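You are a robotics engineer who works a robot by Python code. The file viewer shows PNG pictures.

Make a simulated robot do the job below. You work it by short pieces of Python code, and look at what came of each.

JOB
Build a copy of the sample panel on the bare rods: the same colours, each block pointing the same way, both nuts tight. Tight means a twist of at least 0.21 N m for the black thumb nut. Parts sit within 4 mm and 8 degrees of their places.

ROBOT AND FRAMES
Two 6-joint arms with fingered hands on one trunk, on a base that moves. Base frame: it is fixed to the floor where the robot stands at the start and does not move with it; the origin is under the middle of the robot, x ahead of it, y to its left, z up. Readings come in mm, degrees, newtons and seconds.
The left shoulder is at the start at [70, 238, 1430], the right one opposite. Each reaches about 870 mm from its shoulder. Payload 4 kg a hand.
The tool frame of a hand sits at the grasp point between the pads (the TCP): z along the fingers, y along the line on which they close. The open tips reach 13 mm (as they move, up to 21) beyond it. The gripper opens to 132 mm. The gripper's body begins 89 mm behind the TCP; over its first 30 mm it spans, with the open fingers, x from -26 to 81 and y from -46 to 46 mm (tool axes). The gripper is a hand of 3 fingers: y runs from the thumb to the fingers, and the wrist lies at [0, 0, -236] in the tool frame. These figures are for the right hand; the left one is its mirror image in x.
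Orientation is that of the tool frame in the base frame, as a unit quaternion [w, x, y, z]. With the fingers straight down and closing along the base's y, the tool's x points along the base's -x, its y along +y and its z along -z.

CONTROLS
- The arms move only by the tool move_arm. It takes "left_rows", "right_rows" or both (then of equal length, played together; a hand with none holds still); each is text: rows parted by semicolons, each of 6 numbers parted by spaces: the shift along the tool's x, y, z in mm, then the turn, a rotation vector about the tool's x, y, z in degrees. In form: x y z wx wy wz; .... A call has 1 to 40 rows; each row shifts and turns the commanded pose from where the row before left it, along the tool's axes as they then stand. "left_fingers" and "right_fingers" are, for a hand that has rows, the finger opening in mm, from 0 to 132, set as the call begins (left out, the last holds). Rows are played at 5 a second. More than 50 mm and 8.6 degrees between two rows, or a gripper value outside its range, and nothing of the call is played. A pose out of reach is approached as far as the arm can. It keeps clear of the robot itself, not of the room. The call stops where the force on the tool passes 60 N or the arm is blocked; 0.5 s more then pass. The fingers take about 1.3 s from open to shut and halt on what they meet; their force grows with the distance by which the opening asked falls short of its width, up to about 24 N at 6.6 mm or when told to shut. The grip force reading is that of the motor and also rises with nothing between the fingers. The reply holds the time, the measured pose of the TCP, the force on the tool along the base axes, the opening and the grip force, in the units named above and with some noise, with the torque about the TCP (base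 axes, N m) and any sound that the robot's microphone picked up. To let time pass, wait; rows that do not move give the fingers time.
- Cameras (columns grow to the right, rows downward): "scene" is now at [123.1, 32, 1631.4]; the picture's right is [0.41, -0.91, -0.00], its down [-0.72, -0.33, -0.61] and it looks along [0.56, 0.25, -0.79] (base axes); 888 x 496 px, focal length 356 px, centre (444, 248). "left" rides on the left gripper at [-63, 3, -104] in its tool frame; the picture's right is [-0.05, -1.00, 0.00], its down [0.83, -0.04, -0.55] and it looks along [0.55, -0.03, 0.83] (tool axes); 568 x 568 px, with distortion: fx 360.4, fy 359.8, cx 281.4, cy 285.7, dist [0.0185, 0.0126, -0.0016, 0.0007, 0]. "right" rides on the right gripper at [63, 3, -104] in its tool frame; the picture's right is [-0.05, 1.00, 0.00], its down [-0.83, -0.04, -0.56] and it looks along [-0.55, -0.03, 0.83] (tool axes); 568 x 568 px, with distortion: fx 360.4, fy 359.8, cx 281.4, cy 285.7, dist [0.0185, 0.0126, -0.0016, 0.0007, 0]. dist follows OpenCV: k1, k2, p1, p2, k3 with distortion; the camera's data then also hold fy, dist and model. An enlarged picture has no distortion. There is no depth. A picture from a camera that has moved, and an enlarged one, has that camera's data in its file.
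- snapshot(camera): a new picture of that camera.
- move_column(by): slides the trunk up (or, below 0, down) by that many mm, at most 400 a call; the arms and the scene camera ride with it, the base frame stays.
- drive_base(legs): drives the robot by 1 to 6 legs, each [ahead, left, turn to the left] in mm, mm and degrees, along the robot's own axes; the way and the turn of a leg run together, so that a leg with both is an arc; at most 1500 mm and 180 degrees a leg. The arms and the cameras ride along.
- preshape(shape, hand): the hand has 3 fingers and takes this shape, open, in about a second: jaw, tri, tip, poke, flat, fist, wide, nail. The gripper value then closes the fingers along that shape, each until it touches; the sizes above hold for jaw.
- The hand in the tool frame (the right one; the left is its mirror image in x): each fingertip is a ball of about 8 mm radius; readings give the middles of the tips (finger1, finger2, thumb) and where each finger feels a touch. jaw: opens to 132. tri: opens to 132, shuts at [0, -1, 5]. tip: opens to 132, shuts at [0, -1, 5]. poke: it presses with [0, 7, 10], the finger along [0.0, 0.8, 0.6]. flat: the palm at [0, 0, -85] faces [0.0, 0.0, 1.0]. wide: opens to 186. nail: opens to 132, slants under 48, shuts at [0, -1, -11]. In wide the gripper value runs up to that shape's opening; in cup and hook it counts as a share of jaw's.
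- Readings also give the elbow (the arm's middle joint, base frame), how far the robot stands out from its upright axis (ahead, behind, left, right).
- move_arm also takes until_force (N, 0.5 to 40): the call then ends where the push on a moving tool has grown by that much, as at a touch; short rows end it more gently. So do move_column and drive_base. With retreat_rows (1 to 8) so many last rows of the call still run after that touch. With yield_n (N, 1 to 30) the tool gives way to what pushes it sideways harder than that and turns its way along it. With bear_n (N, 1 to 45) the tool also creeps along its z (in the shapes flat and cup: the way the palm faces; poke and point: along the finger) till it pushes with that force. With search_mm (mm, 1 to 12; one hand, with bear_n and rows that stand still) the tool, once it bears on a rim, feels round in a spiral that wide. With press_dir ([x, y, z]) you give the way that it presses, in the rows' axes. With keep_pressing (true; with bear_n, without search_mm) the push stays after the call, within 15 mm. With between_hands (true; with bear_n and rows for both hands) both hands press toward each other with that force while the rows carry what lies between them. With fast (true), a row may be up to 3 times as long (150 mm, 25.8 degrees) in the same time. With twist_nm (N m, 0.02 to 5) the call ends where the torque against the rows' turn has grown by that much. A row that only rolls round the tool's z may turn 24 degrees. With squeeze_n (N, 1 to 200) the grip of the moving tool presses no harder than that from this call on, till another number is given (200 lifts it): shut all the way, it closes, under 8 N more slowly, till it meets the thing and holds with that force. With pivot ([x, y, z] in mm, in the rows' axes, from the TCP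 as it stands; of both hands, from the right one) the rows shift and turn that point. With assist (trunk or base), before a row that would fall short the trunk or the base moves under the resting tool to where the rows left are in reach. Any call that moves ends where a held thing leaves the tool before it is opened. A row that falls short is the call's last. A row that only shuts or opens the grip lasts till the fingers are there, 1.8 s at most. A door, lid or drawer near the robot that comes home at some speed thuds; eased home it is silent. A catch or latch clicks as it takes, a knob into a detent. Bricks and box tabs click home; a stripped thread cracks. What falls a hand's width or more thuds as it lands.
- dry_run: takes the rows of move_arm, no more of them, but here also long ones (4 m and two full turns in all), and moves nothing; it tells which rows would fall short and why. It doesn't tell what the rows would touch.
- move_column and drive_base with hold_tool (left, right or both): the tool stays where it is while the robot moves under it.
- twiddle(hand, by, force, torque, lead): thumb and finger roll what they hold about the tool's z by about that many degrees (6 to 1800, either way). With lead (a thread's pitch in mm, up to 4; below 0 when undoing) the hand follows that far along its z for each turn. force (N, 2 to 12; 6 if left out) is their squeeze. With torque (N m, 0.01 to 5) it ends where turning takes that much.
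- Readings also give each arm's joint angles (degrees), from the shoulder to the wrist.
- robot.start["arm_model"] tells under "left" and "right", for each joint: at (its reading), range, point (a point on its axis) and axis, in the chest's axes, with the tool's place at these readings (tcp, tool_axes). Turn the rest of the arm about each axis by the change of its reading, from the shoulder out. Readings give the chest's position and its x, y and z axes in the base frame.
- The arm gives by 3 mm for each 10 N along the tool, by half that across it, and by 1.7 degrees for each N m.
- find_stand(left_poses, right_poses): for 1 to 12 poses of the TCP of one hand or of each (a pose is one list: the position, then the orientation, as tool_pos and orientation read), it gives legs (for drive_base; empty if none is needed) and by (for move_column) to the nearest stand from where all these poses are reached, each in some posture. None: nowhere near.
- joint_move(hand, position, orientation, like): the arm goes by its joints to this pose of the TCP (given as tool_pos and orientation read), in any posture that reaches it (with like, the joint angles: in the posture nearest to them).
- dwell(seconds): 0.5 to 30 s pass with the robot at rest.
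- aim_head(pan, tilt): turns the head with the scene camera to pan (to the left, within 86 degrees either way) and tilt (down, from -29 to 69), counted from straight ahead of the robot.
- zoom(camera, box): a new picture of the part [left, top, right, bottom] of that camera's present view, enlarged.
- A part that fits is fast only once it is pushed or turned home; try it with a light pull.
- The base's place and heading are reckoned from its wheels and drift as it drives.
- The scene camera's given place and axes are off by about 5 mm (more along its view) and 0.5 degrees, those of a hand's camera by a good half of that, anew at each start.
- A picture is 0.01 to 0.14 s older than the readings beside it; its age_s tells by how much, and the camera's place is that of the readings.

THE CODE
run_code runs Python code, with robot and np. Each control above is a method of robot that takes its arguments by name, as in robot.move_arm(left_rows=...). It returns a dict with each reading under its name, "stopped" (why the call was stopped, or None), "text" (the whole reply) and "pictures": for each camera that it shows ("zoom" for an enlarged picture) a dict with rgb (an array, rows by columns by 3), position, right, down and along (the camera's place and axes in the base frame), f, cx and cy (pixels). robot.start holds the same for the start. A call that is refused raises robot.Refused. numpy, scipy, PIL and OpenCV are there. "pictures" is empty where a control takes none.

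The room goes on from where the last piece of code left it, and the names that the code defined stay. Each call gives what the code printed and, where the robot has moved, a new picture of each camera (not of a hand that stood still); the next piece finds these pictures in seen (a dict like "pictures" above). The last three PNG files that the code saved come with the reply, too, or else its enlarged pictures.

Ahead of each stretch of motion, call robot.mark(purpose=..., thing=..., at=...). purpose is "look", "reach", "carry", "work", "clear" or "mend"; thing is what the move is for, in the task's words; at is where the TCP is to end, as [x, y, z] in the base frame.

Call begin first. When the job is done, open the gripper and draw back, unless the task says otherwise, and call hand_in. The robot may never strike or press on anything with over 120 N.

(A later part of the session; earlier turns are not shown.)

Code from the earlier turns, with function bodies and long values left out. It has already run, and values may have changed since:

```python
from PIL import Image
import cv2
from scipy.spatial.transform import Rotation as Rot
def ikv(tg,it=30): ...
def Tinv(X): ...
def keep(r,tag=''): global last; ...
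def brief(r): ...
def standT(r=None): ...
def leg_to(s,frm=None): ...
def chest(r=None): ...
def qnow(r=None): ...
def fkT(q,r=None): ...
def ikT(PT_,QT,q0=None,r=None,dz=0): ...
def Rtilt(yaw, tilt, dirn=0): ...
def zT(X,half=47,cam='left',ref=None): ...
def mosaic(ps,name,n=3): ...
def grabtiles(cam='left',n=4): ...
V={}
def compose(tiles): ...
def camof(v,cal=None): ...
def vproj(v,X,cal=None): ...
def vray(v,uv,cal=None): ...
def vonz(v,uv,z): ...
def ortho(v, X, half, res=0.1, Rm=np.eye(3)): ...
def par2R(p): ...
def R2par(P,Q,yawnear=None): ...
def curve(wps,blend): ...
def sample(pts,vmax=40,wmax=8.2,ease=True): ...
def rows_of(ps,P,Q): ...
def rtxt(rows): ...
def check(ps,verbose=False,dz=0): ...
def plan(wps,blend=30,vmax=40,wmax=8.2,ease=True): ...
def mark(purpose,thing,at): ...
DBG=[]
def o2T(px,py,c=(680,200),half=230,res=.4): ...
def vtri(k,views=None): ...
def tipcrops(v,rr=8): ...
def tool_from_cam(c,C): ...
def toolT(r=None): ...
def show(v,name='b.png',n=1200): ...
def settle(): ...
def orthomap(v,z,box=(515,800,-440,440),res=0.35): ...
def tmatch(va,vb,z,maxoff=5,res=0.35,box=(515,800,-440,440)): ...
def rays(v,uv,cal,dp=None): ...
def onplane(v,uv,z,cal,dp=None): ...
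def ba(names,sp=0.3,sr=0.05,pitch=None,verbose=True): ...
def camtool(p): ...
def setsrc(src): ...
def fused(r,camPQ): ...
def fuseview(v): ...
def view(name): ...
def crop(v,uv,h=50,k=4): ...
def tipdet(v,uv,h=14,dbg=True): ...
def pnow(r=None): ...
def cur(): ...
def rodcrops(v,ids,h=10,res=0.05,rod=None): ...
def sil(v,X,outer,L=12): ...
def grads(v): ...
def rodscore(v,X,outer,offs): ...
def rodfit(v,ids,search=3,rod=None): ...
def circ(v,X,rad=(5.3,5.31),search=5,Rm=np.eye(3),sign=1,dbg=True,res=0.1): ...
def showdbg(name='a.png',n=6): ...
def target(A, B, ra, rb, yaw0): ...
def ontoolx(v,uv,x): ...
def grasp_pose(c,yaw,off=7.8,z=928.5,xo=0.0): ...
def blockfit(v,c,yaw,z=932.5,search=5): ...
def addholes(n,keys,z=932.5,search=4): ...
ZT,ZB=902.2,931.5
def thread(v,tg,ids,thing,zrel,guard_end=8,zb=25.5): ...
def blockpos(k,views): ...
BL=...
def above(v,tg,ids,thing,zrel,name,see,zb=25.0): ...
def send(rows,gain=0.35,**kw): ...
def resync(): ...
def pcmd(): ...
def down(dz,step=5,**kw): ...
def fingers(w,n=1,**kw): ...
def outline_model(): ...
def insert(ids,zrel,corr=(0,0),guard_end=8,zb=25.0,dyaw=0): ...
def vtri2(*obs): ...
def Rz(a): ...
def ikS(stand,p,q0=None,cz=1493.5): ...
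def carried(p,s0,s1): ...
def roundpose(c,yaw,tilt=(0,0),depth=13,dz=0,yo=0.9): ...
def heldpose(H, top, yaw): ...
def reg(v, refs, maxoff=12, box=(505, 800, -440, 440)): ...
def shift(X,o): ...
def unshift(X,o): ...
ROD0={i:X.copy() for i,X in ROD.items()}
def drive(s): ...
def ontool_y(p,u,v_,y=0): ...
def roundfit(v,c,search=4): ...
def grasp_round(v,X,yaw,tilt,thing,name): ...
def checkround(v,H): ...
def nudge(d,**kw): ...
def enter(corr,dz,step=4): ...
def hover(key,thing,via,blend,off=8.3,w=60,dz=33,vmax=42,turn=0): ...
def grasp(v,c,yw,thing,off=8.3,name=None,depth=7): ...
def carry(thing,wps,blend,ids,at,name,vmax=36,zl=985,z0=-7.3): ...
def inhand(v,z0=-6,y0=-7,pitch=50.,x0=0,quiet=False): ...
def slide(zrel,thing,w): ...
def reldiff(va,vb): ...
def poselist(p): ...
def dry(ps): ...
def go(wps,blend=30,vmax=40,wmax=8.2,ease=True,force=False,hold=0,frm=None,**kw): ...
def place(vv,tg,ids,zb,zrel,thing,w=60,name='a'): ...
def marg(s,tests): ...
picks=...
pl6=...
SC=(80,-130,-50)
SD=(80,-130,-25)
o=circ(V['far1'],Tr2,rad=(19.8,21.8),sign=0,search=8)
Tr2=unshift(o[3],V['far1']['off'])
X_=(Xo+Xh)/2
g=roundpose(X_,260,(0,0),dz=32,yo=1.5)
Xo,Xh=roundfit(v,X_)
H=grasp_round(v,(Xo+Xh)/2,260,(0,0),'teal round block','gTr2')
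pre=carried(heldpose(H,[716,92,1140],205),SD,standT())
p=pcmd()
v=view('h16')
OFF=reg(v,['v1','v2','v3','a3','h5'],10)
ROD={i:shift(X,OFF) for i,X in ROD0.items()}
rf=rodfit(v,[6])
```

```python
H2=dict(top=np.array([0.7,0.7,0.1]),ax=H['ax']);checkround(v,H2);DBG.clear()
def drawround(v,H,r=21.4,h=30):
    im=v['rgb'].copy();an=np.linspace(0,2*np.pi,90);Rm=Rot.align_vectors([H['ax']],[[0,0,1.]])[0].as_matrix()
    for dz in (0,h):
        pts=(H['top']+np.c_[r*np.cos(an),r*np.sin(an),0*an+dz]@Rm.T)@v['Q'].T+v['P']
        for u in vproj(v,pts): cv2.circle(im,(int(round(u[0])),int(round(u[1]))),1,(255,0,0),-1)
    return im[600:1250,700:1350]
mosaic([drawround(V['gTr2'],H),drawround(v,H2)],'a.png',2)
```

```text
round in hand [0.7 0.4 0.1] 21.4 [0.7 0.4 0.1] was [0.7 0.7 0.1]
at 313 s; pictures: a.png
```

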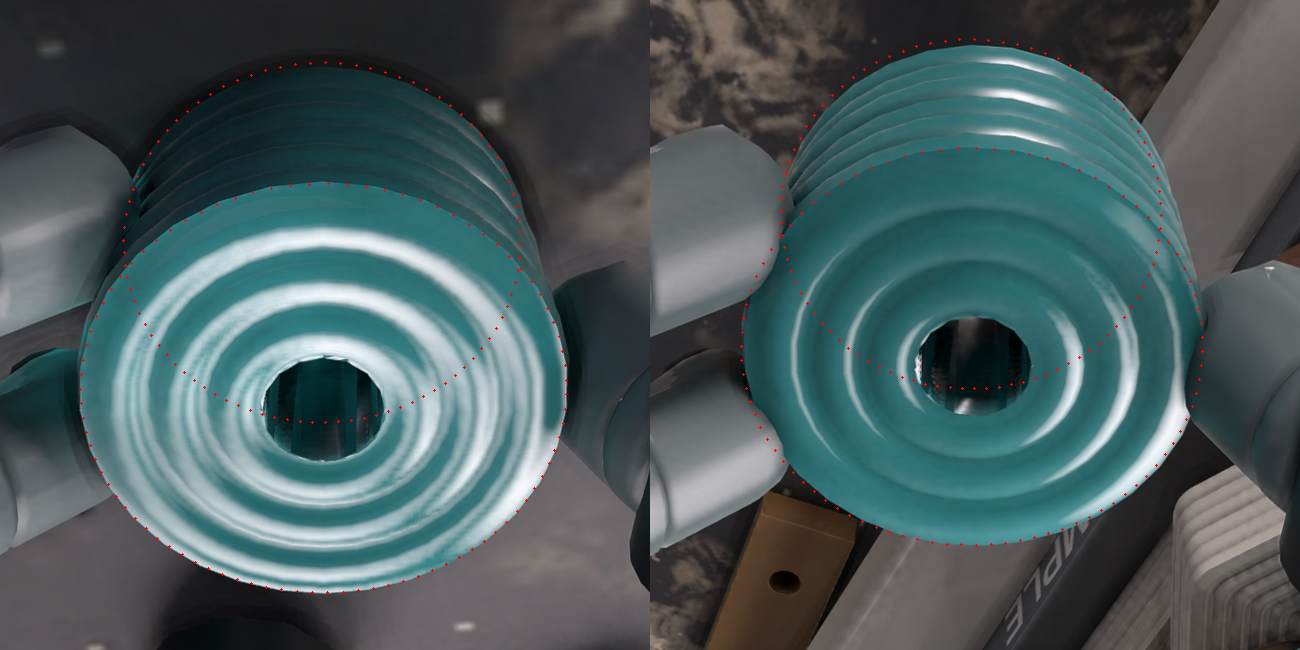

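```python
H=dict(top=np.array([0.7,0.4,0.1]),ax=H['ax'])
t6=rf[6];pa=heldpose(H,t6+[0,0,30+5],205);print(pa)
mark('carry','teal round block',[pa[0],pa[1],1039])
p=pcmd()
r=go([[p[0]+2,p[1]+12,1138,*pa[3:]],[pa[0],pa[1],1137,*pa[3:]],pa],blend=[8,3],vmax=20)
v2=view('a16');rf2=rodfit(v2,[5]);checkround(v2,H);showdbg();dt=reldiff(v,v2)
e1=(v2['P']+v2['Q']@H['top']+v2['Q']@H['ax']*30)-(ROD[6]+rf2[5]-ROD[5]);e2=(v2['P']+v2['Q']@H['top']+v2['Q']@H['ax']*30)-t6-np.r_[dt,0];print(e1,e2)
e=(e1+e2)[:2]/2
r=enter(-0.7*e if np.linalg.norm(e)>0.7 else (0,0),15)
if not r['stopped']: r=slide(1039,'teal round block',48)
```

```text
[ 726.8  140.6 1133.4  205.    -0.1   -0. ]
margins [ 84.3  66.3  54.  115.8   4.7  39.1] rows 4 
   meas-cmd [-0.4  0.4 -2.1] raw [-2.8  1.1 -2.4] rot [-0.24, 0.2, -0.06]
t 314.6 stop None | T pos [ 726.4  139.9 1130.9] yaw -154.98 z [ -0.4  -0.3 -57.3] F [-0.6  0.2 -0.5] tq [0.0, 0.0, -0.01] gap 36.6 15.2 q [18.0, 49.3, 0.0, 86.0, 48.8, -105.5, -133.1] cz 1493.2
   !! left_touch: [[-9.2, 21.2, 4.7], [9.2, 21.0, 5.1], [0.2, -20.9, 3.7]]
rod 5 [ 725.9  189.4 1080.9] d [-1.15, 0.15] score 0.29
round in hand [0.7 0.4 0.1] 21.4 [0.7 0.4 0.1] was [0.7 0.4 0.1]
texture 50 [-0.9  0.2] [0.3 0.5]
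[0.7 0.6 2.9] [0.4 0.  2.9]
   meas-cmd [-0.6 -1.4 -0.9] raw [-3.1 -0.6 -2. ] rot [-0.18, 0.19, -0.01]
t 316.0 stop None | T pos [ 726.3  138.6 1116.9] yaw -154.98 z [ -0.4  -0.3 -57.3] F [-0.2 -0.2 -0.4] tq [0.0, 0.02, -0.03] gap 36.7 15.5 q [17.1, 48.2, 0.0, 85.2, 47.6, -104.0, -133.7] cz 1493.2
   !! left_touch: [[-8.9, 20.7, 4.9], [9.2, 21.4, 5.5], [0.0, -21.1, 3.9]]
   meas-cmd [-1.9 -0.7 -0.3] raw [-4.8 -0.2 -1.5] rot [-0.18, 0.18, -0.01]
t 317.3 stop None | T pos [ 724.9  139.7 1047.1] yaw -154.98 z [ -0.4  -0.3 -57.3] F [ 0.3  1.1 -0.6] tq [-0.03, 0.02, 0.0] gap 36.7 15.0 q [14.7, 42.7, 0.0, 78.3, 41.6, -96.2, -138.0] cz 1493.2
   !! left_touch: [[-8.5, 20.3, 4.6], [8.9, 20.3, 5.3], [-0.2, -20.4, 3.8]]
   meas-cmd [-1.4 -0.6  0.1] raw [-4.5 -0.2 -1.1] rot [-0.13, 0.13, -0.05]
t 318.1 stop None | T pos [ 725.2  139.3 1038.7] yaw -154.98 z [ -0.4  -0.3 -57.3] F [ 1.1 -0.2 -0.7] tq [0.01, -0.01, -0.01] gap 36.7 14.7 q [14.8, 42.0, 0.0, 77.1, 40.8, -95.3, -138.8] cz 1493.2
   !! left_touch: [[-9.1, 20.8, 4.6], [8.5, 21.4, 4.7], [0.5, -21.0, 4.1]]
   meas-cmd [-1.2 -0.7  0.4] raw [-4.5 -0.4 -0.8] rot [-0.13, 0.07, -0.01]
t 319.3 stop None | T pos [ 725.   139.5 1039. ] yaw -154.98 z [ -0.3  -0.3 -57.3] F [ 0.2 -0.8 -0.3] tq [-0.01, 0.0, 0.02] gap 46.7 0.1 q [14.8, 42.0, 0.0, 77.1, 40.8, -95.3, -138.7] cz 1493.4
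at 319 s; pictures: scene, left, a.png
```

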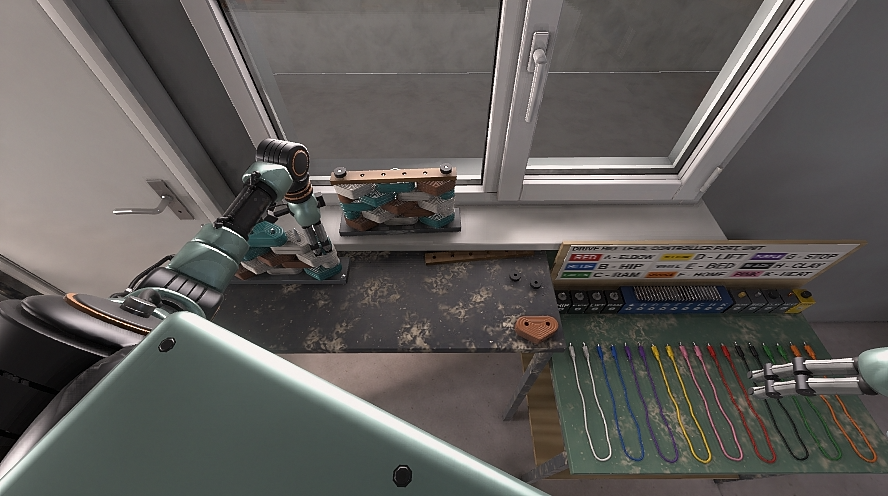

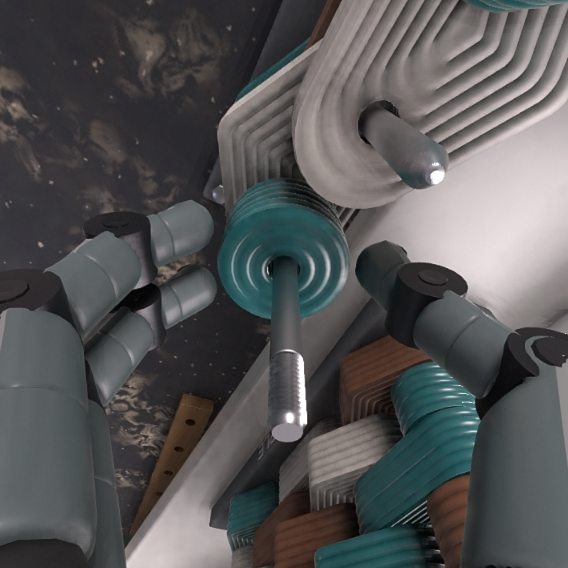

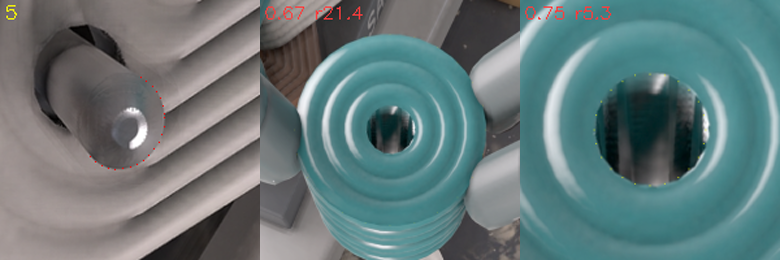

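```python
import inspect
print(pnow(), pcmd(), standT(), OFF)
print(ROD)
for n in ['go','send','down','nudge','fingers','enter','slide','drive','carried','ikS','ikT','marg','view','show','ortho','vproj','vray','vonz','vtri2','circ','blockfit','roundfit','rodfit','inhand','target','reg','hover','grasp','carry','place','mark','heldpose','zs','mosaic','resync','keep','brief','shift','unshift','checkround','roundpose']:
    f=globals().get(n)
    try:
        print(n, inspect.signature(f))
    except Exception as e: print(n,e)
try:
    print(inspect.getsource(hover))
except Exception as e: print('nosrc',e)
print(list(V.keys()))
print(BL)
```

```text
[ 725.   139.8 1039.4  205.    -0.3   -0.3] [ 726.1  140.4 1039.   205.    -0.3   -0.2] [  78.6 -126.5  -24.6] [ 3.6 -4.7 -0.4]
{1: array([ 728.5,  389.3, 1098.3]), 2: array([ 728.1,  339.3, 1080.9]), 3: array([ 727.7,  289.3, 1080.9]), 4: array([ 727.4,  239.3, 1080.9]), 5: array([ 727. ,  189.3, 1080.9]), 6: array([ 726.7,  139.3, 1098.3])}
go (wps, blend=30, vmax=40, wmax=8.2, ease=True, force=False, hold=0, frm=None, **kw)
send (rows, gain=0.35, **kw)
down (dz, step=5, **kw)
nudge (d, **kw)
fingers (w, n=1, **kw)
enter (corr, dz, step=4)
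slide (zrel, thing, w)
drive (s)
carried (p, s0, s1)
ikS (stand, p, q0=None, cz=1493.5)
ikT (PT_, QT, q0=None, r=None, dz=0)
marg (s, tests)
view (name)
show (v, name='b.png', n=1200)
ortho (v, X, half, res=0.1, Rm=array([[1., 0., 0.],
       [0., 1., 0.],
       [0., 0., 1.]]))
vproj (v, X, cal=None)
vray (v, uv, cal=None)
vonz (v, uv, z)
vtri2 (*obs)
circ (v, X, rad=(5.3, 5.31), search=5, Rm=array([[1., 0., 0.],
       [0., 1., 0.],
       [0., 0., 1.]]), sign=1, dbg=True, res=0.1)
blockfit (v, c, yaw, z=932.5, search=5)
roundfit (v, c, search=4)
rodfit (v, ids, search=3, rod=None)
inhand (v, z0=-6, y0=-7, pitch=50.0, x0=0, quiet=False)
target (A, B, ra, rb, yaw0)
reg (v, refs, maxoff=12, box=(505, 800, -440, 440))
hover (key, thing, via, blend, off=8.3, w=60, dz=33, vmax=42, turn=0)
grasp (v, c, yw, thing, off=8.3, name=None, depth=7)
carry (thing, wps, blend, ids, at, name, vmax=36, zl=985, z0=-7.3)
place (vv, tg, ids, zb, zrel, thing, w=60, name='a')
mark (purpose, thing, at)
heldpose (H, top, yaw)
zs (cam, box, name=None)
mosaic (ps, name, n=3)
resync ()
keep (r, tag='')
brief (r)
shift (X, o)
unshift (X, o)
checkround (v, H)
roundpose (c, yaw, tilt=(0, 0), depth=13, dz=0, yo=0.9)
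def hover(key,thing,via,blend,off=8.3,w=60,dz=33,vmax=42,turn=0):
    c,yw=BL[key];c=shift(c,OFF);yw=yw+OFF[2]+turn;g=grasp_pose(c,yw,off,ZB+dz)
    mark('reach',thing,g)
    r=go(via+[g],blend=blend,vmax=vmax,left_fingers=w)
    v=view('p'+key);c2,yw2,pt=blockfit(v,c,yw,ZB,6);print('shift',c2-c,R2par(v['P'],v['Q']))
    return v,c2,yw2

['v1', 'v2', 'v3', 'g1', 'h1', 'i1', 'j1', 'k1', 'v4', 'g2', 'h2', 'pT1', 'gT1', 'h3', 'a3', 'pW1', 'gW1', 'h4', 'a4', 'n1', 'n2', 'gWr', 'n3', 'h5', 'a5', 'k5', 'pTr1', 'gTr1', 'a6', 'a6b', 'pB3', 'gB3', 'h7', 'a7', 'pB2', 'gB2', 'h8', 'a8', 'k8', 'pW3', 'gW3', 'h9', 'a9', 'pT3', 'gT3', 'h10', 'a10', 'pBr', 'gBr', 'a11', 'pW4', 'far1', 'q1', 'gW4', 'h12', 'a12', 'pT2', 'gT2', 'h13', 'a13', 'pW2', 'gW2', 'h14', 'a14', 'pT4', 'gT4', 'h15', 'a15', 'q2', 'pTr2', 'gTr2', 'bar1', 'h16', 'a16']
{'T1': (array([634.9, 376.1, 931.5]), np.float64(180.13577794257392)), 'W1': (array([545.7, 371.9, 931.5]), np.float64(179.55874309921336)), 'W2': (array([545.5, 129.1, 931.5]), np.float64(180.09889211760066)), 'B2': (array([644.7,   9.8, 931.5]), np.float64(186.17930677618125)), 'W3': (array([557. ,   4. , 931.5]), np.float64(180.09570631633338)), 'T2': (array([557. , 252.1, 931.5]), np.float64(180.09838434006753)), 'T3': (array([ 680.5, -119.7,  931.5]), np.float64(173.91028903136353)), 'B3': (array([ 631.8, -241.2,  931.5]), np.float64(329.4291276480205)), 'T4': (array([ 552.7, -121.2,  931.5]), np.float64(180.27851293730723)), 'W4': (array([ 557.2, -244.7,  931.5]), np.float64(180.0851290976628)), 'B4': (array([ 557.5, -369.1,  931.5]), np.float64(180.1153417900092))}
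at 319 s; pictures: none, as the robot has not moved
```

```python
show(V['bar1'],'a.png',1400);show(V['q2'],'b.png',1400)
r=robot.snapshot(camera='scene');Image.fromarray(r['pictures']['scene']['rgb']).resize((1776,992),Image.LANCZOS).save('c.png')
for n in ['bar1','q2','pT3','gT3','pBr','far1','gTr2','pB3','v3','pTr2','q1']: print(n,R2par(V[n]['P'],V[n]['Q']),V[n].get('off'))
```

```text
bar1 [ 751.4 -195.2 1131.6  180.6   -0.4   -0.1] [ 1.3 -0.5 -0.1]
q2 [ 617.3 -368.4  999.5  250.5   -0.3    0.1] [ 1.3 -0.5 -0.1]
pT3 [ 670.5 -122.8  966.3  173.8   -0.1    0. ] None
gT3 [ 671.3 -120.5  923.4  173.8   -0.1   -0. ] None
pBr [739.4 -24.1 962.5 267.9   5.2  -0.1] None
far1 [ 577.7 -165.5 1001.   200.9    0.1    0.1] [ 1.7 -2.3 -0.2]
gTr2 [ 620.1 -370.4  924.5  260.1   -0.    -0.1] None
pB3 [ 638.1 -245.2  965.6  329.4    0.1   -0. ] None
v3 [629.1 139.3 965.8 178.6   0.2  -0.1] None
pTr2 [ 617.9 -369.5  956.3  260.    -0.1    0.2] None
q1 [ 546.3 -263.8 1002.   190.1    0.1    0.1] [ 0.9 -0.8  0. ]
at 319 s; pictures: a.png, b.png, c.png
```

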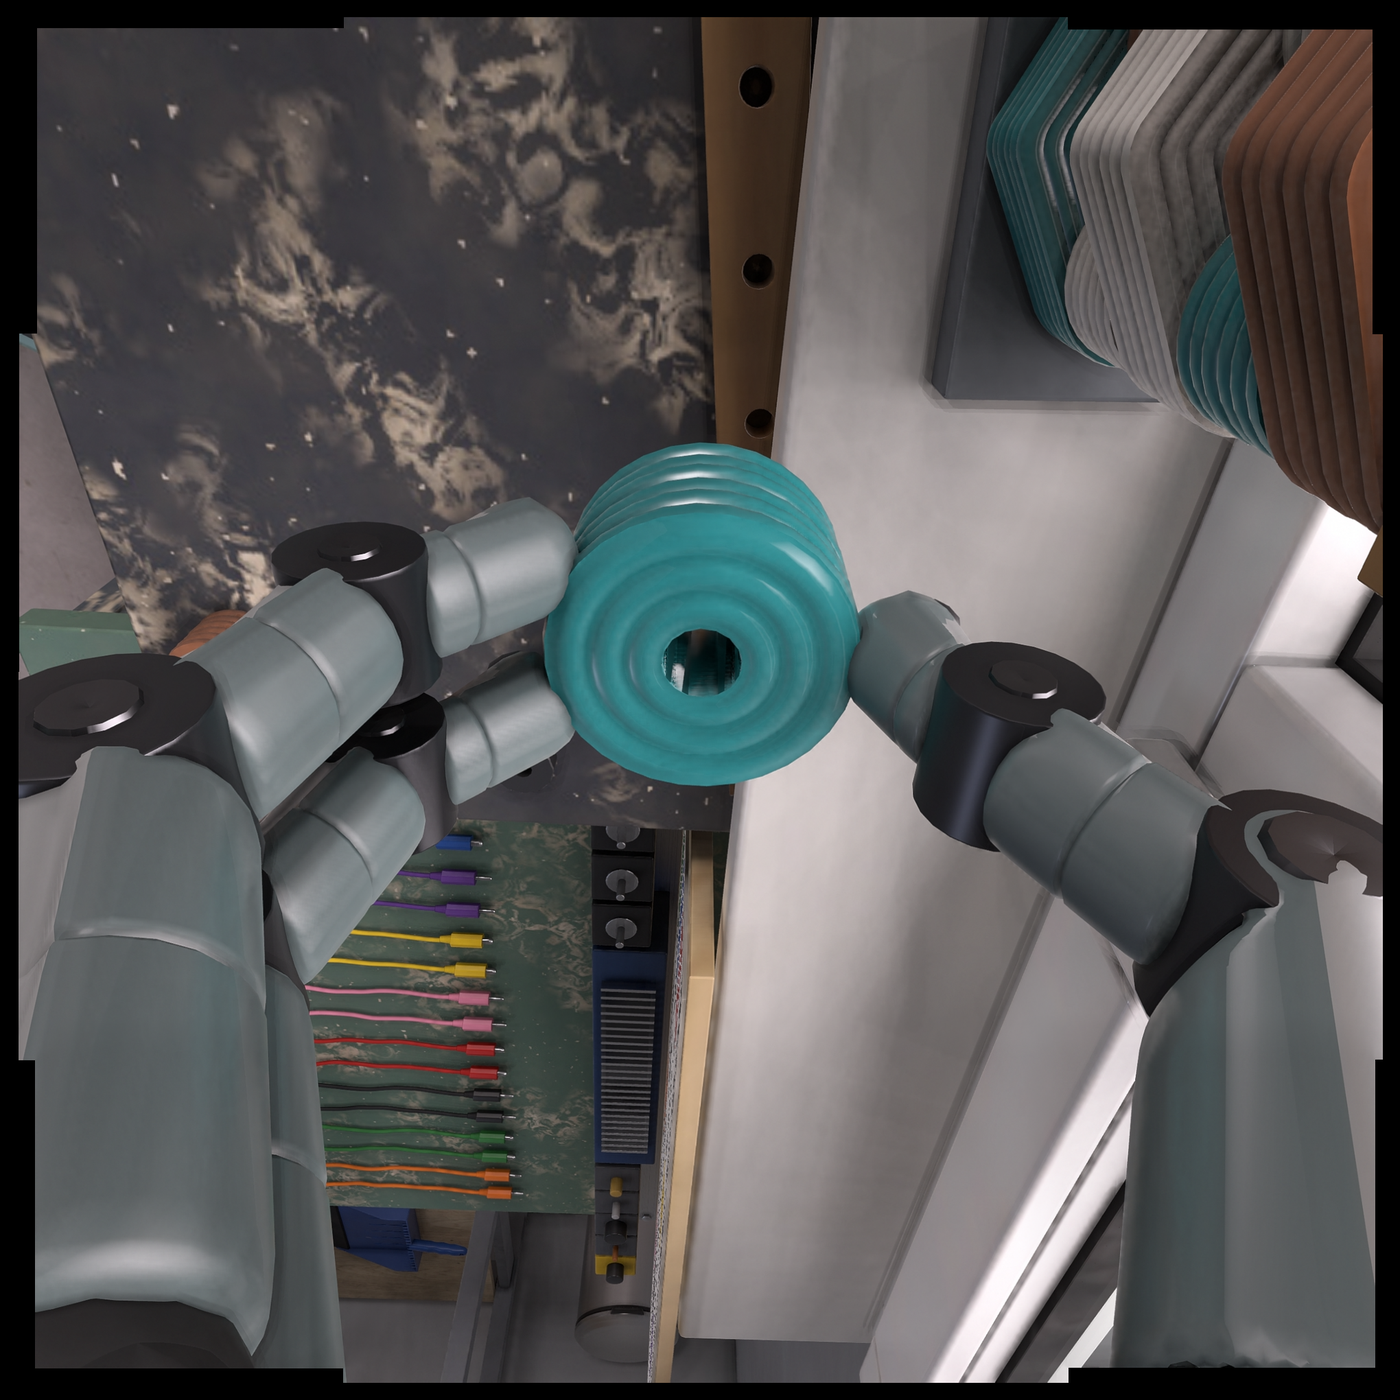

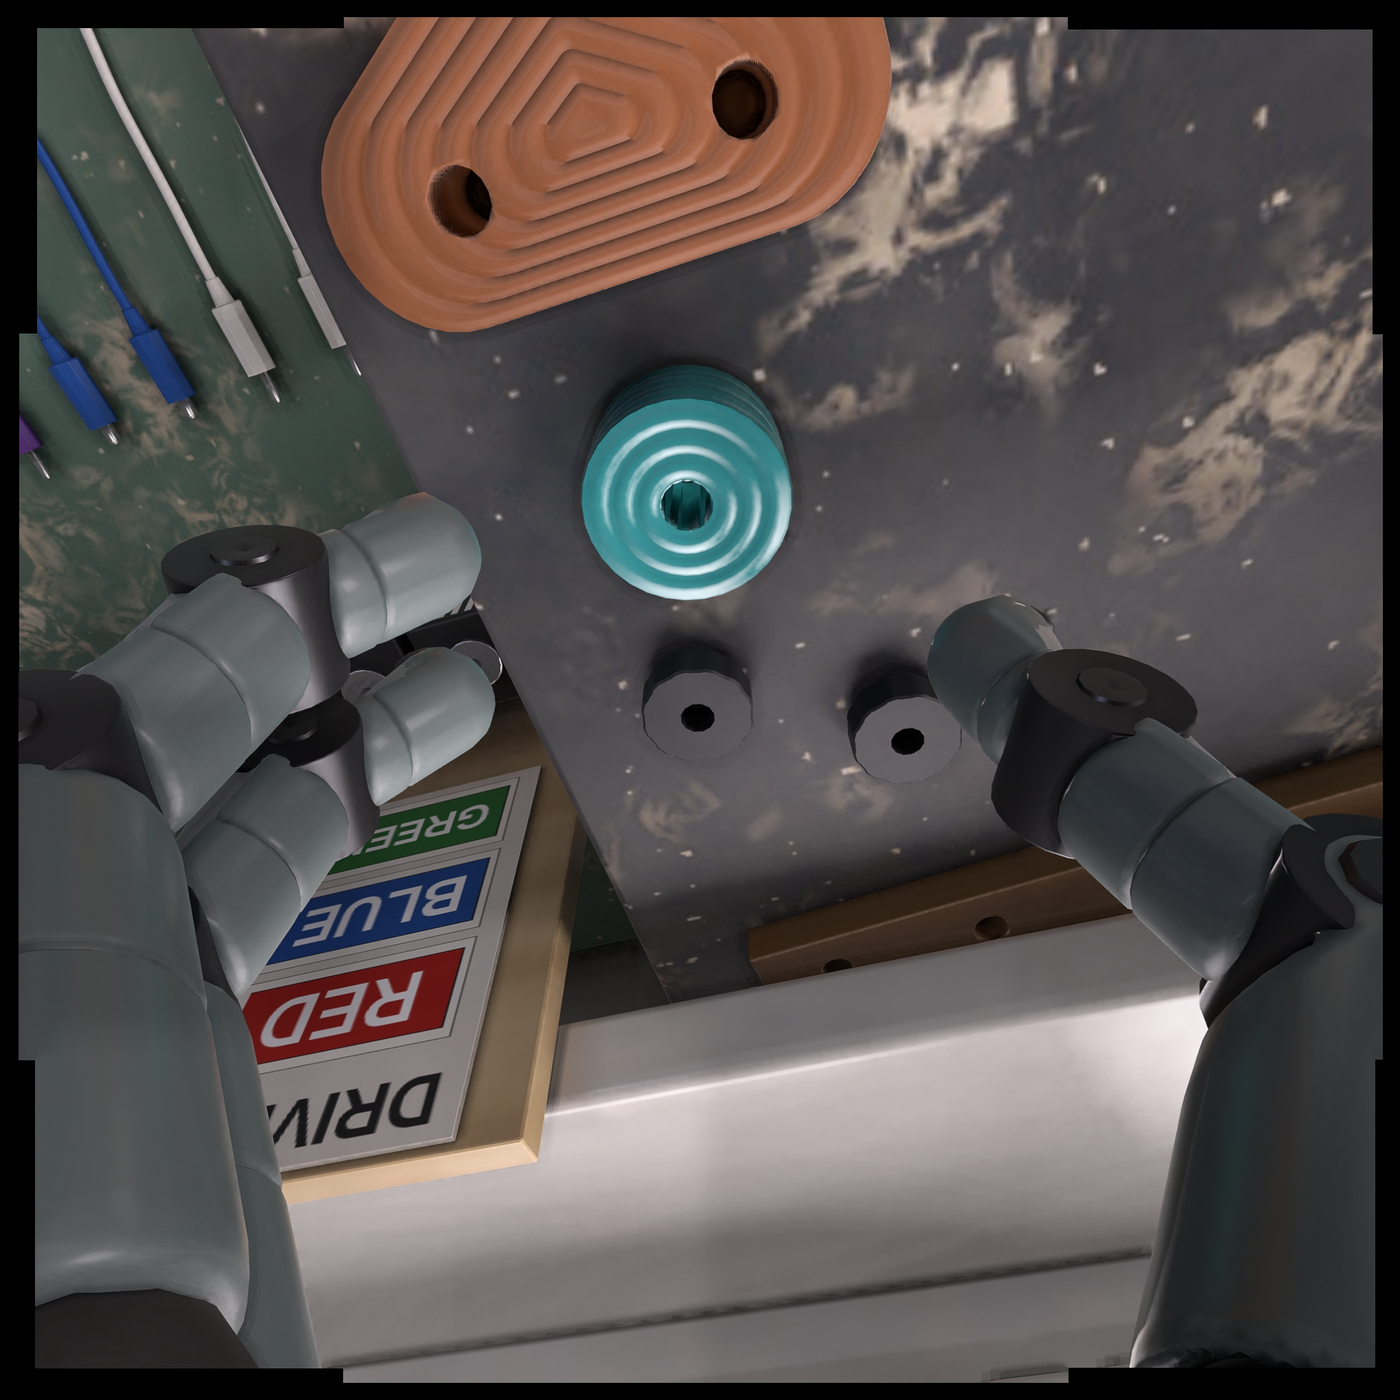

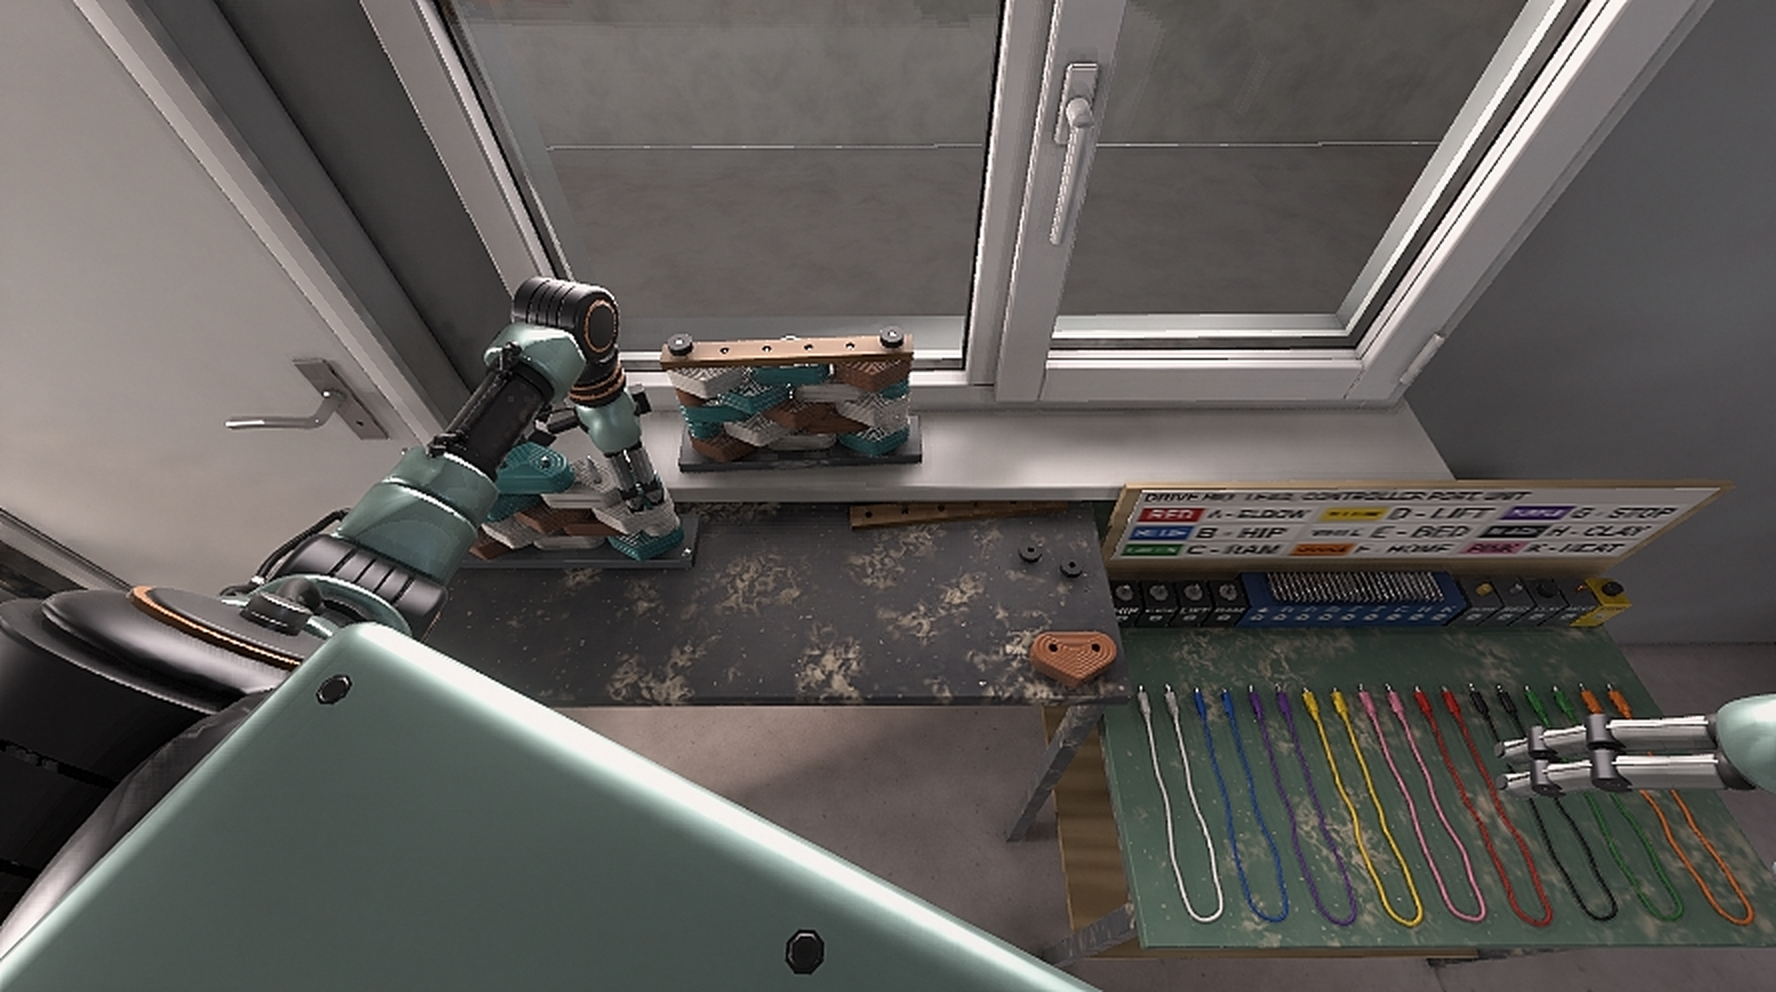

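```python
s0=standT();print(s0,qnow())
tests=[('B4hover',[549,-369,965,180]),('B4grasp',[549,-369,924,180]),('pre',[560,-345,1005,180])]
for h in (-50,-52,-54,-56,-58):
    print(h,marg((80,-130,h),tests),[np.round(ikS((80,-130,h),p)[0]).tolist() for n,p in tests[:1]])
for s in [(80,-130,-25),(42,-55,-31),(80,-130,-35),(80,-130,-40)]:
    for n,p in [('drag0',[752,-138,928,276]),('drag1',[692,-138,928,276]),('ctr',[716,-245,915,186]),('ctrH',[716,-245,1000,186]),('rods',[724,269,1120,180]),('via',[675,269,1125,180]),('r1',[724,394,1110,200]),('nutA',[704,-338,915,250]),('nutB',[681,-388,915,250])]:
        q,e,el,wr=ikS(s,p);print(s,n,np.round(q).tolist(),round(e,1))
Image.fromarray(np.zeros((8,8,3),np.uint8)).save('a.png')
```

```text
[  78.6 -126.5  -24.6] [  14.8   42.    77.1   40.8  -95.3 -138.7]
-50 (2.5, 'B4hover') [[12.0, -5.0, 86.0, -5.0, -98.0, -130.0]]
-52 (5.0, 'B4hover') [[10.0, -3.0, 88.0, -3.0, -98.0, -128.0]]
-54 (7.6, 'B4hover') [[9.0, -0.0, 90.0, -0.0, -99.0, -126.0]]
-56 (8.6, 'pre') [[7.0, 2.0, 92.0, 2.0, -99.0, -124.0]]
-58 (8.9, 'pre') [[6.0, 5.0, 93.0, 5.0, -99.0, -122.0]]
(80, -130, -25) drag0 [46.0, 3.0, 26.0, 2.0, -72.0, -62.0] 0.0
(80, -130, -25) drag1 [27.0, 1.0, 57.0, 1.0, -85.0, -60.0] 0.0
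(80, -130, -25) ctr [51.0, -7.0, 15.0, -5.0, -66.0, -142.0] 20.7
(80, -130, -25) ctrH [44.0, -8.0, 43.0, -6.0, -87.0, -143.0] 0.0
(80, -130, -25) rods [5.0, 67.0, 76.0, 66.0, -90.0, -168.0] 0.0
(80, -130, -25) via [-34.0, 101.0, 89.0, 101.0, -56.0, -156.0] 31.8
(80, -130, -25) r1 [12.0, 68.0, 50.0, 66.0, -86.0, -171.0] 0.0
(80, -130, -25) nutA [50.0, -13.0, 18.0, -9.0, -69.0, -69.0] 60.2
(80, -130, -25) nutB [47.0, -17.0, 24.0, -13.0, -72.0, -64.0] 76.3
(42, -55, -31) drag0 [58.0, 4.0, 4.0, 3.0, -62.0, -58.0] 32.1
(42, -55, -31) drag1 [40.0, 2.0, 37.0, 2.0, -77.0, -55.0] 0.0
(42, -55, -31) ctr [55.0, -4.0, 10.0, -3.0, -62.0, -138.0] 53.8
(42, -55, -31) ctrH [60.0, -5.0, 14.0, -3.0, -74.0, -138.0] 24.0
(42, -55, -31) rods [6.0, 66.0, 76.0, 65.0, -90.0, -161.0] 0.0
(42, -55, -31) via [-13.0, 80.0, 90.0, 79.0, -76.0, -149.0] 13.0
(42, -55, -31) r1 [1.0, 73.0, 57.0, 75.0, -82.0, -161.0] 0.0
(42, -55, -31) nutA [55.0, -10.0, 12.0, -7.0, -65.0, -65.0] 98.5
(42, -55, -31) nutB [54.0, -13.0, 14.0, -9.0, -68.0, -60.0] 123.2
(80, -130, -35) drag0 [30.0, 15.0, 51.0, 13.0, -82.0, -58.0] 0.1
(80, -130, -35) drag1 [17.0, 13.0, 70.0, 13.0, -88.0, -53.0] 0.0
(80, -130, -35) ctr [37.0, 3.0, 40.0, 2.0, -76.0, -141.0] 0.1
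(80, -130, -35) ctrH [33.0, 3.0, 62.0, 3.0, -95.0, -141.0] 0.0
(80, -130, -35) rods [-47.0, 102.0, 81.0, 109.0, -46.0, -156.0] 91.3
(80, -130, -35) via [-57.0, 109.0, 94.0, 102.0, -34.0, -138.0] 160.5
(80, -130, -35) r1 [-35.0, 86.0, 49.0, 111.0, -63.0, -172.0] 35.4
(80, -130, -35) nutA [52.0, -5.0, 13.0, -3.0, -65.0, -70.0] 23.2
(80, -130, -35) nutB [51.0, -9.0, 15.0, -6.0, -66.0, -65.0] 37.4
(80, -130, -40) drag0 [23.0, 21.0, 58.0, 19.0, -83.0, -55.0] 0.0
(80, -130, -40) drag1 [11.0, 20.0, 76.0, 20.0, -88.0, -49.0] 0.0
(80, -130, -40) ctr [30.0, 8.0, 50.0, 7.0, -80.0, -139.0] 0.0
(80, -130, -40) ctrH [27.0, 10.0, 69.0, 9.0, -97.0, -138.0] 0.0
(80, -130, -40) rods [-64.0, 106.0, 87.0, 107.0, -27.0, -143.0] 175.1
(80, -130, -40) via [-68.0, 109.0, 103.0, 95.0, -22.0, -126.0] 256.1
(80, -130, -40) r1 [-68.0, 93.0, 41.0, 152.0, -55.0, -188.0] 46.0
(80, -130, -40) nutA [51.0, 0.0, 14.0, 0.0, -64.0, -70.0] 0.1
(80, -130, -40) nutB [52.0, -5.0, 13.0, -3.0, -65.0, -65.0] 19.8
at 319 s; pictures: a.png
```

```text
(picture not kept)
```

```python
SC2=np.array([79.,-128,-54]);s0=standT()
pa=carried([565,-340,1008,182,0,0],SC2,s0);print(pa,np.round(ikS(s0,pa)[0]))
p=pcmd()
mark('reach','brown block',[549,-369,965])
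r=go([[p[0],p[1],1135,205,0,0],[660,60,1118,207,0,0],list(pa)],blend=14,vmax=42,left_fingers=50)
if not r['stopped']:
    r=drive(SC2)
    v=view('q3');OFF=reg(v,['far1','q1','q2'],12);v['off']=OFF.copy();ROD={i:shift(X,OFF) for i,X in ROD0.items()}
    show(v,'b.png',1100)
```

```text
[ 606.   -72.6 1008.   211.4    0.     0. ] [   8.    5.   99.    5. -107. -123.]
margins [ 73.4  30.   39.2 115.1   3.   34.7] rows 10 
   meas-cmd [ 0.2 -2.  -1. ] raw [-2.  -2.6 -0.9] rot [0.13, -0.22, 0.28]
t 322.5 stop None | T pos [ 607.1  -74.8 1006.8] yaw -148.24 z [  0.1   0.2 -57.3] F [ 0.8  0.5 -0.9] tq [-0.05, 0.02, -0.03] gap 50.3 0.0 q [7.3, 6.7, 0.0, 99.4, 6.7, -106.4, -122.3] cz 1492.8
leg [  1.3  -0.9 -29.4]
t 324.6 stop None | T pos [ 565.1 -343.2 1005.1] yaw -177.84 z [  0.2  -0.  -57.3] F [-0.6  0.1  0.7] tq [0.0, -0.02, -0.01] gap 50.3 0.1 q [7.2, 6.7, 0.0, 99.5, 6.7, -106.5, -122.3] cz 1494.1
stand [  77.6 -127.7  -54.7]
reg [-0.04, 0.33, -0.01] n 35 of 41 sd [0.3 0.3] at [ 662.1 -352.1]
at 325 s; pictures: scene, right, left, b.png
```

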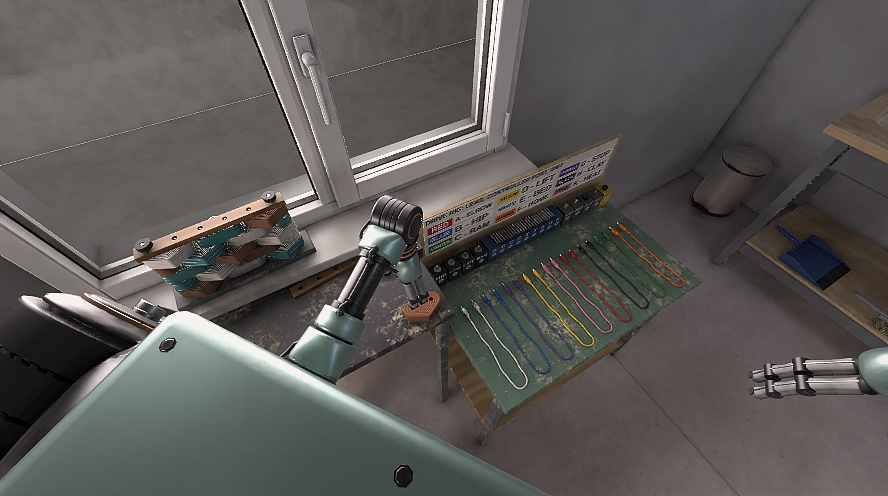

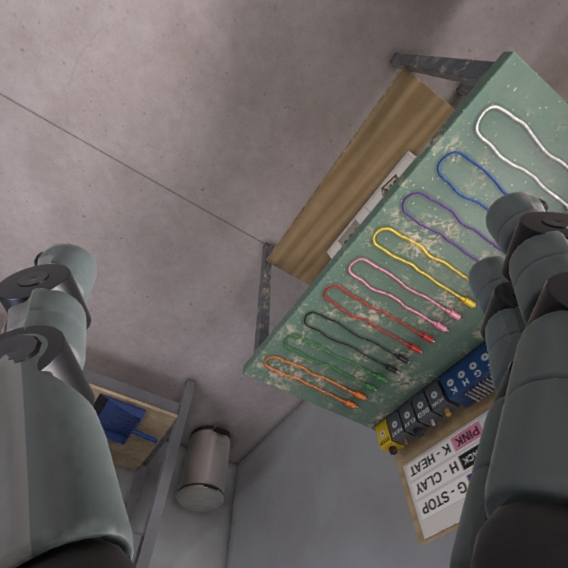

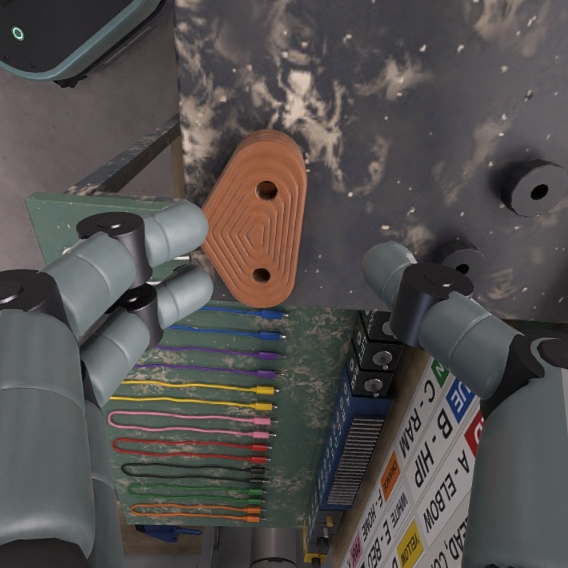

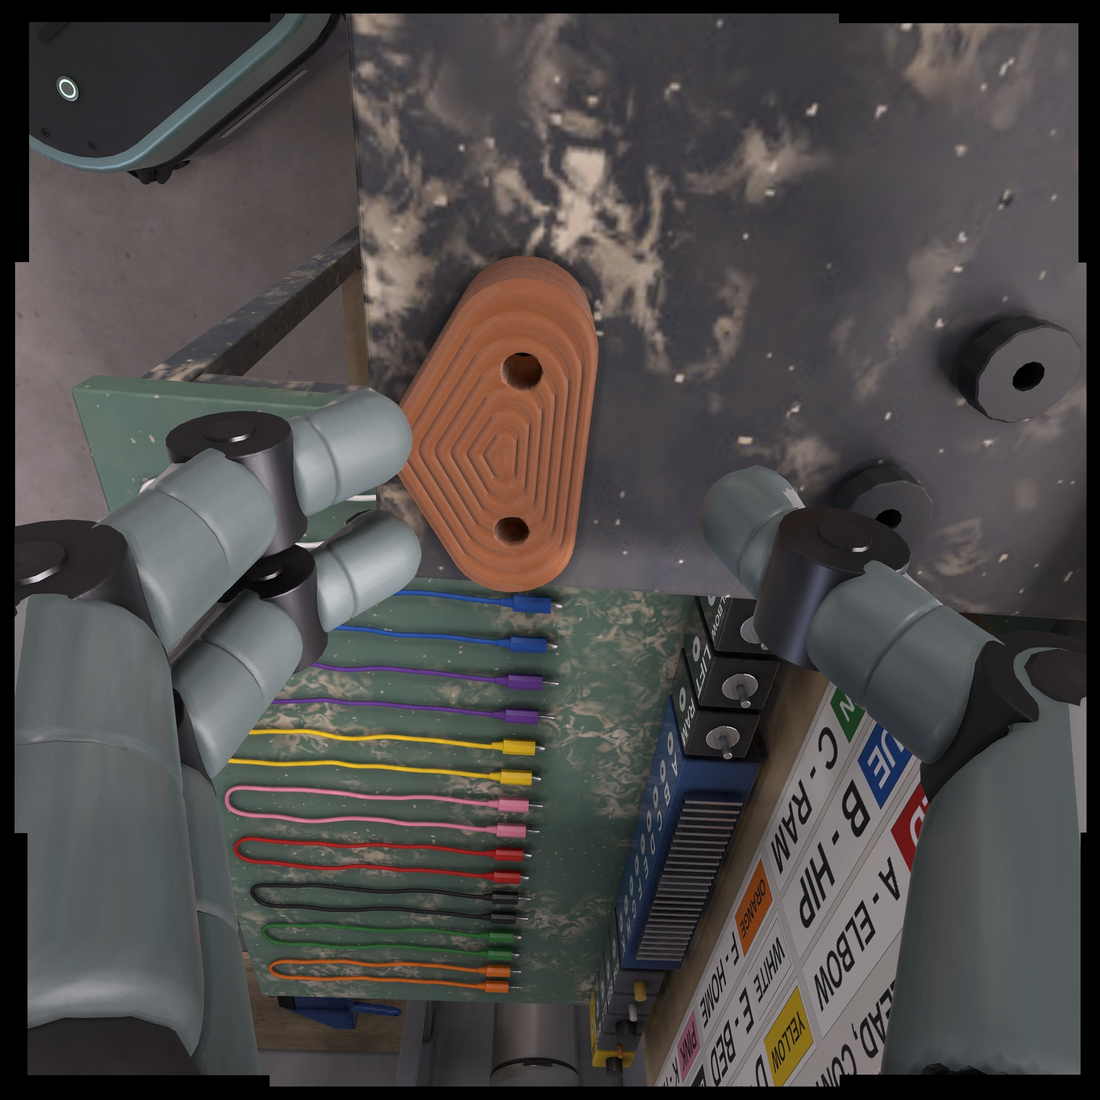

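```python
DBG.clear()
c0,yw0,_=blockfit(v,shift(BL['B4'][0],OFF),180,ZB,6)
BL['B4']=(unshift(c0,OFF),yw0-OFF[2])
v,c,yw=hover('B4','brown block',[],10,vmax=26)
showdbg()
```

```text
block [ 557.9 -368.3  931.5] pitch 49.90 yaw 180.00
margins [ 73.4  24.2  46.2 158.2   9.9  46.5] rows 4 
   meas-cmd [-1.1 -2.  -0.6] raw [-3.5 -2.2 -0.7] rot [0.42, -0.07, 0.06]
t 325.7 stop None | T pos [ 549.1 -370.8  964. ] yaw 180.0 z [  0.1   0.5 -57.3] F [ 0.1 -0.3  0.4] tq [0.01, -0.02, -0.03] gap 59.4 0.1 q [8.9, 0.8, 0.0, 90.0, 0.5, -99.1, -125.4] cz 1493.0
block [ 558.2 -368.3  931.5] pitch 49.95 yaw 180.00
shift [ 0.3 -0.   0. ] [ 548.6 -370.3  963.9  180.1    0.1    0.4]
at 326 s; pictures: scene, left, a.png
```

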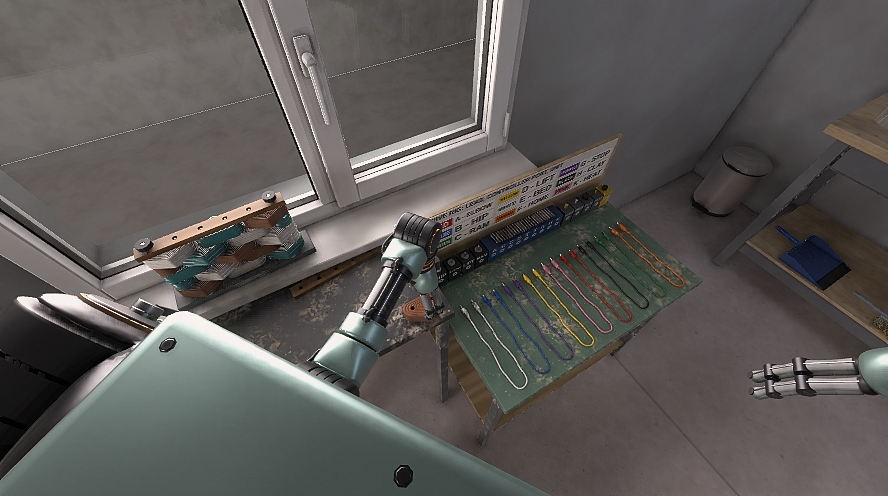

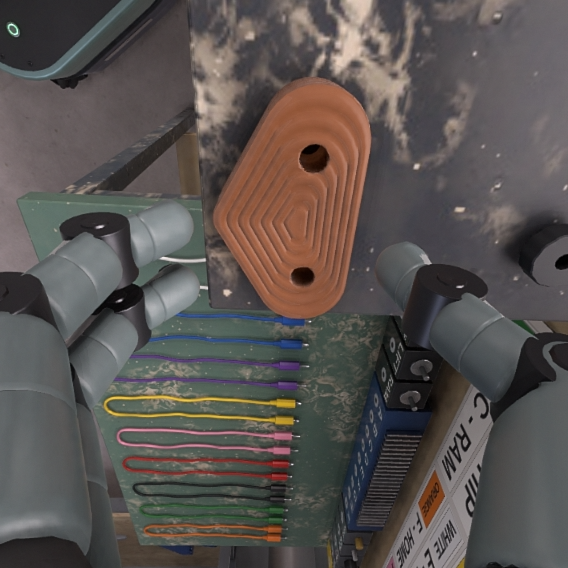

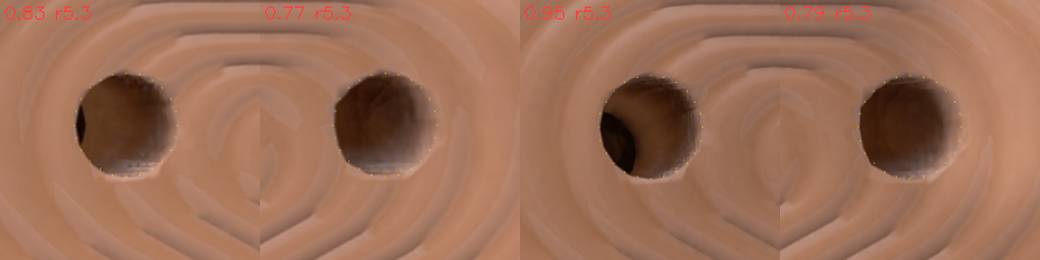

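```python
A,B=grasp(v,c,yw,'brown block',name='gB4');showdbg()
SD=np.array([79.,-128,-24.8]);s0=standT()
via=[675,138,1128,180,0,0];pa=carried(via,SD,s0);print(pa,np.round(ikS(s0,pa)[0]))
for p in ([716,165,1125,180],[716,165,1061,180]): print(np.round(ikS(SD,p)[0]))
```

```text
margins [ 74.8  24.3  55.  162.6  17.   46.3] rows 5 
   meas-cmd [-0.7  0.2 -0.9] raw [-3.9 -1.  -1.4] rot [-0.21, -0.21, 0.06]
t 327.8 stop None | T pos [ 550.  -369.   923.5] yaw -179.91 z [  0.2  -0.1 -57.3] F [0.1 0.3 0.3] tq [-0.01, 0.02, 0.01] gap 59.4 0.1 q [8.2, 1.2, 0.0, 83.6, 1.2, -91.4, -125.5] cz 1493.0
   meas-cmd [ 0.   0.3 -0.9] raw [-3.4 -0.9 -1.7] rot [-0.11, -0.13, 0.04]
t 328.7 stop None | T pos [ 550.4 -369.1  923.3] yaw -179.91 z [  0.2  -0.1 -57.3] F [ 1.   0.1 -0.7] tq [0.0, 0.02, 0.01] gap 48.7 17.3 q [8.2, 1.3, 0.0, 83.5, 1.2, -91.4, -125.5] cz 1493.0
   !! left_touch: [[-9.6, 27.4, 4.4], [8.6, 27.9, 5.5], [0.4, -26.9, 4.1]]
holes in hand [-24.2  -7.5  -7.8] [25.8 -7.5 -7.8]
[ 726.8 -194.2 1128.   150.1    0.     0. ] [   4.   58.  100.   59. -100. -147.]
[  13.   54.   88.   53. -102. -157.]
[  11.   48.   82.   47.  -95. -161.]
at 329 s; pictures: scene, left, a.png
```

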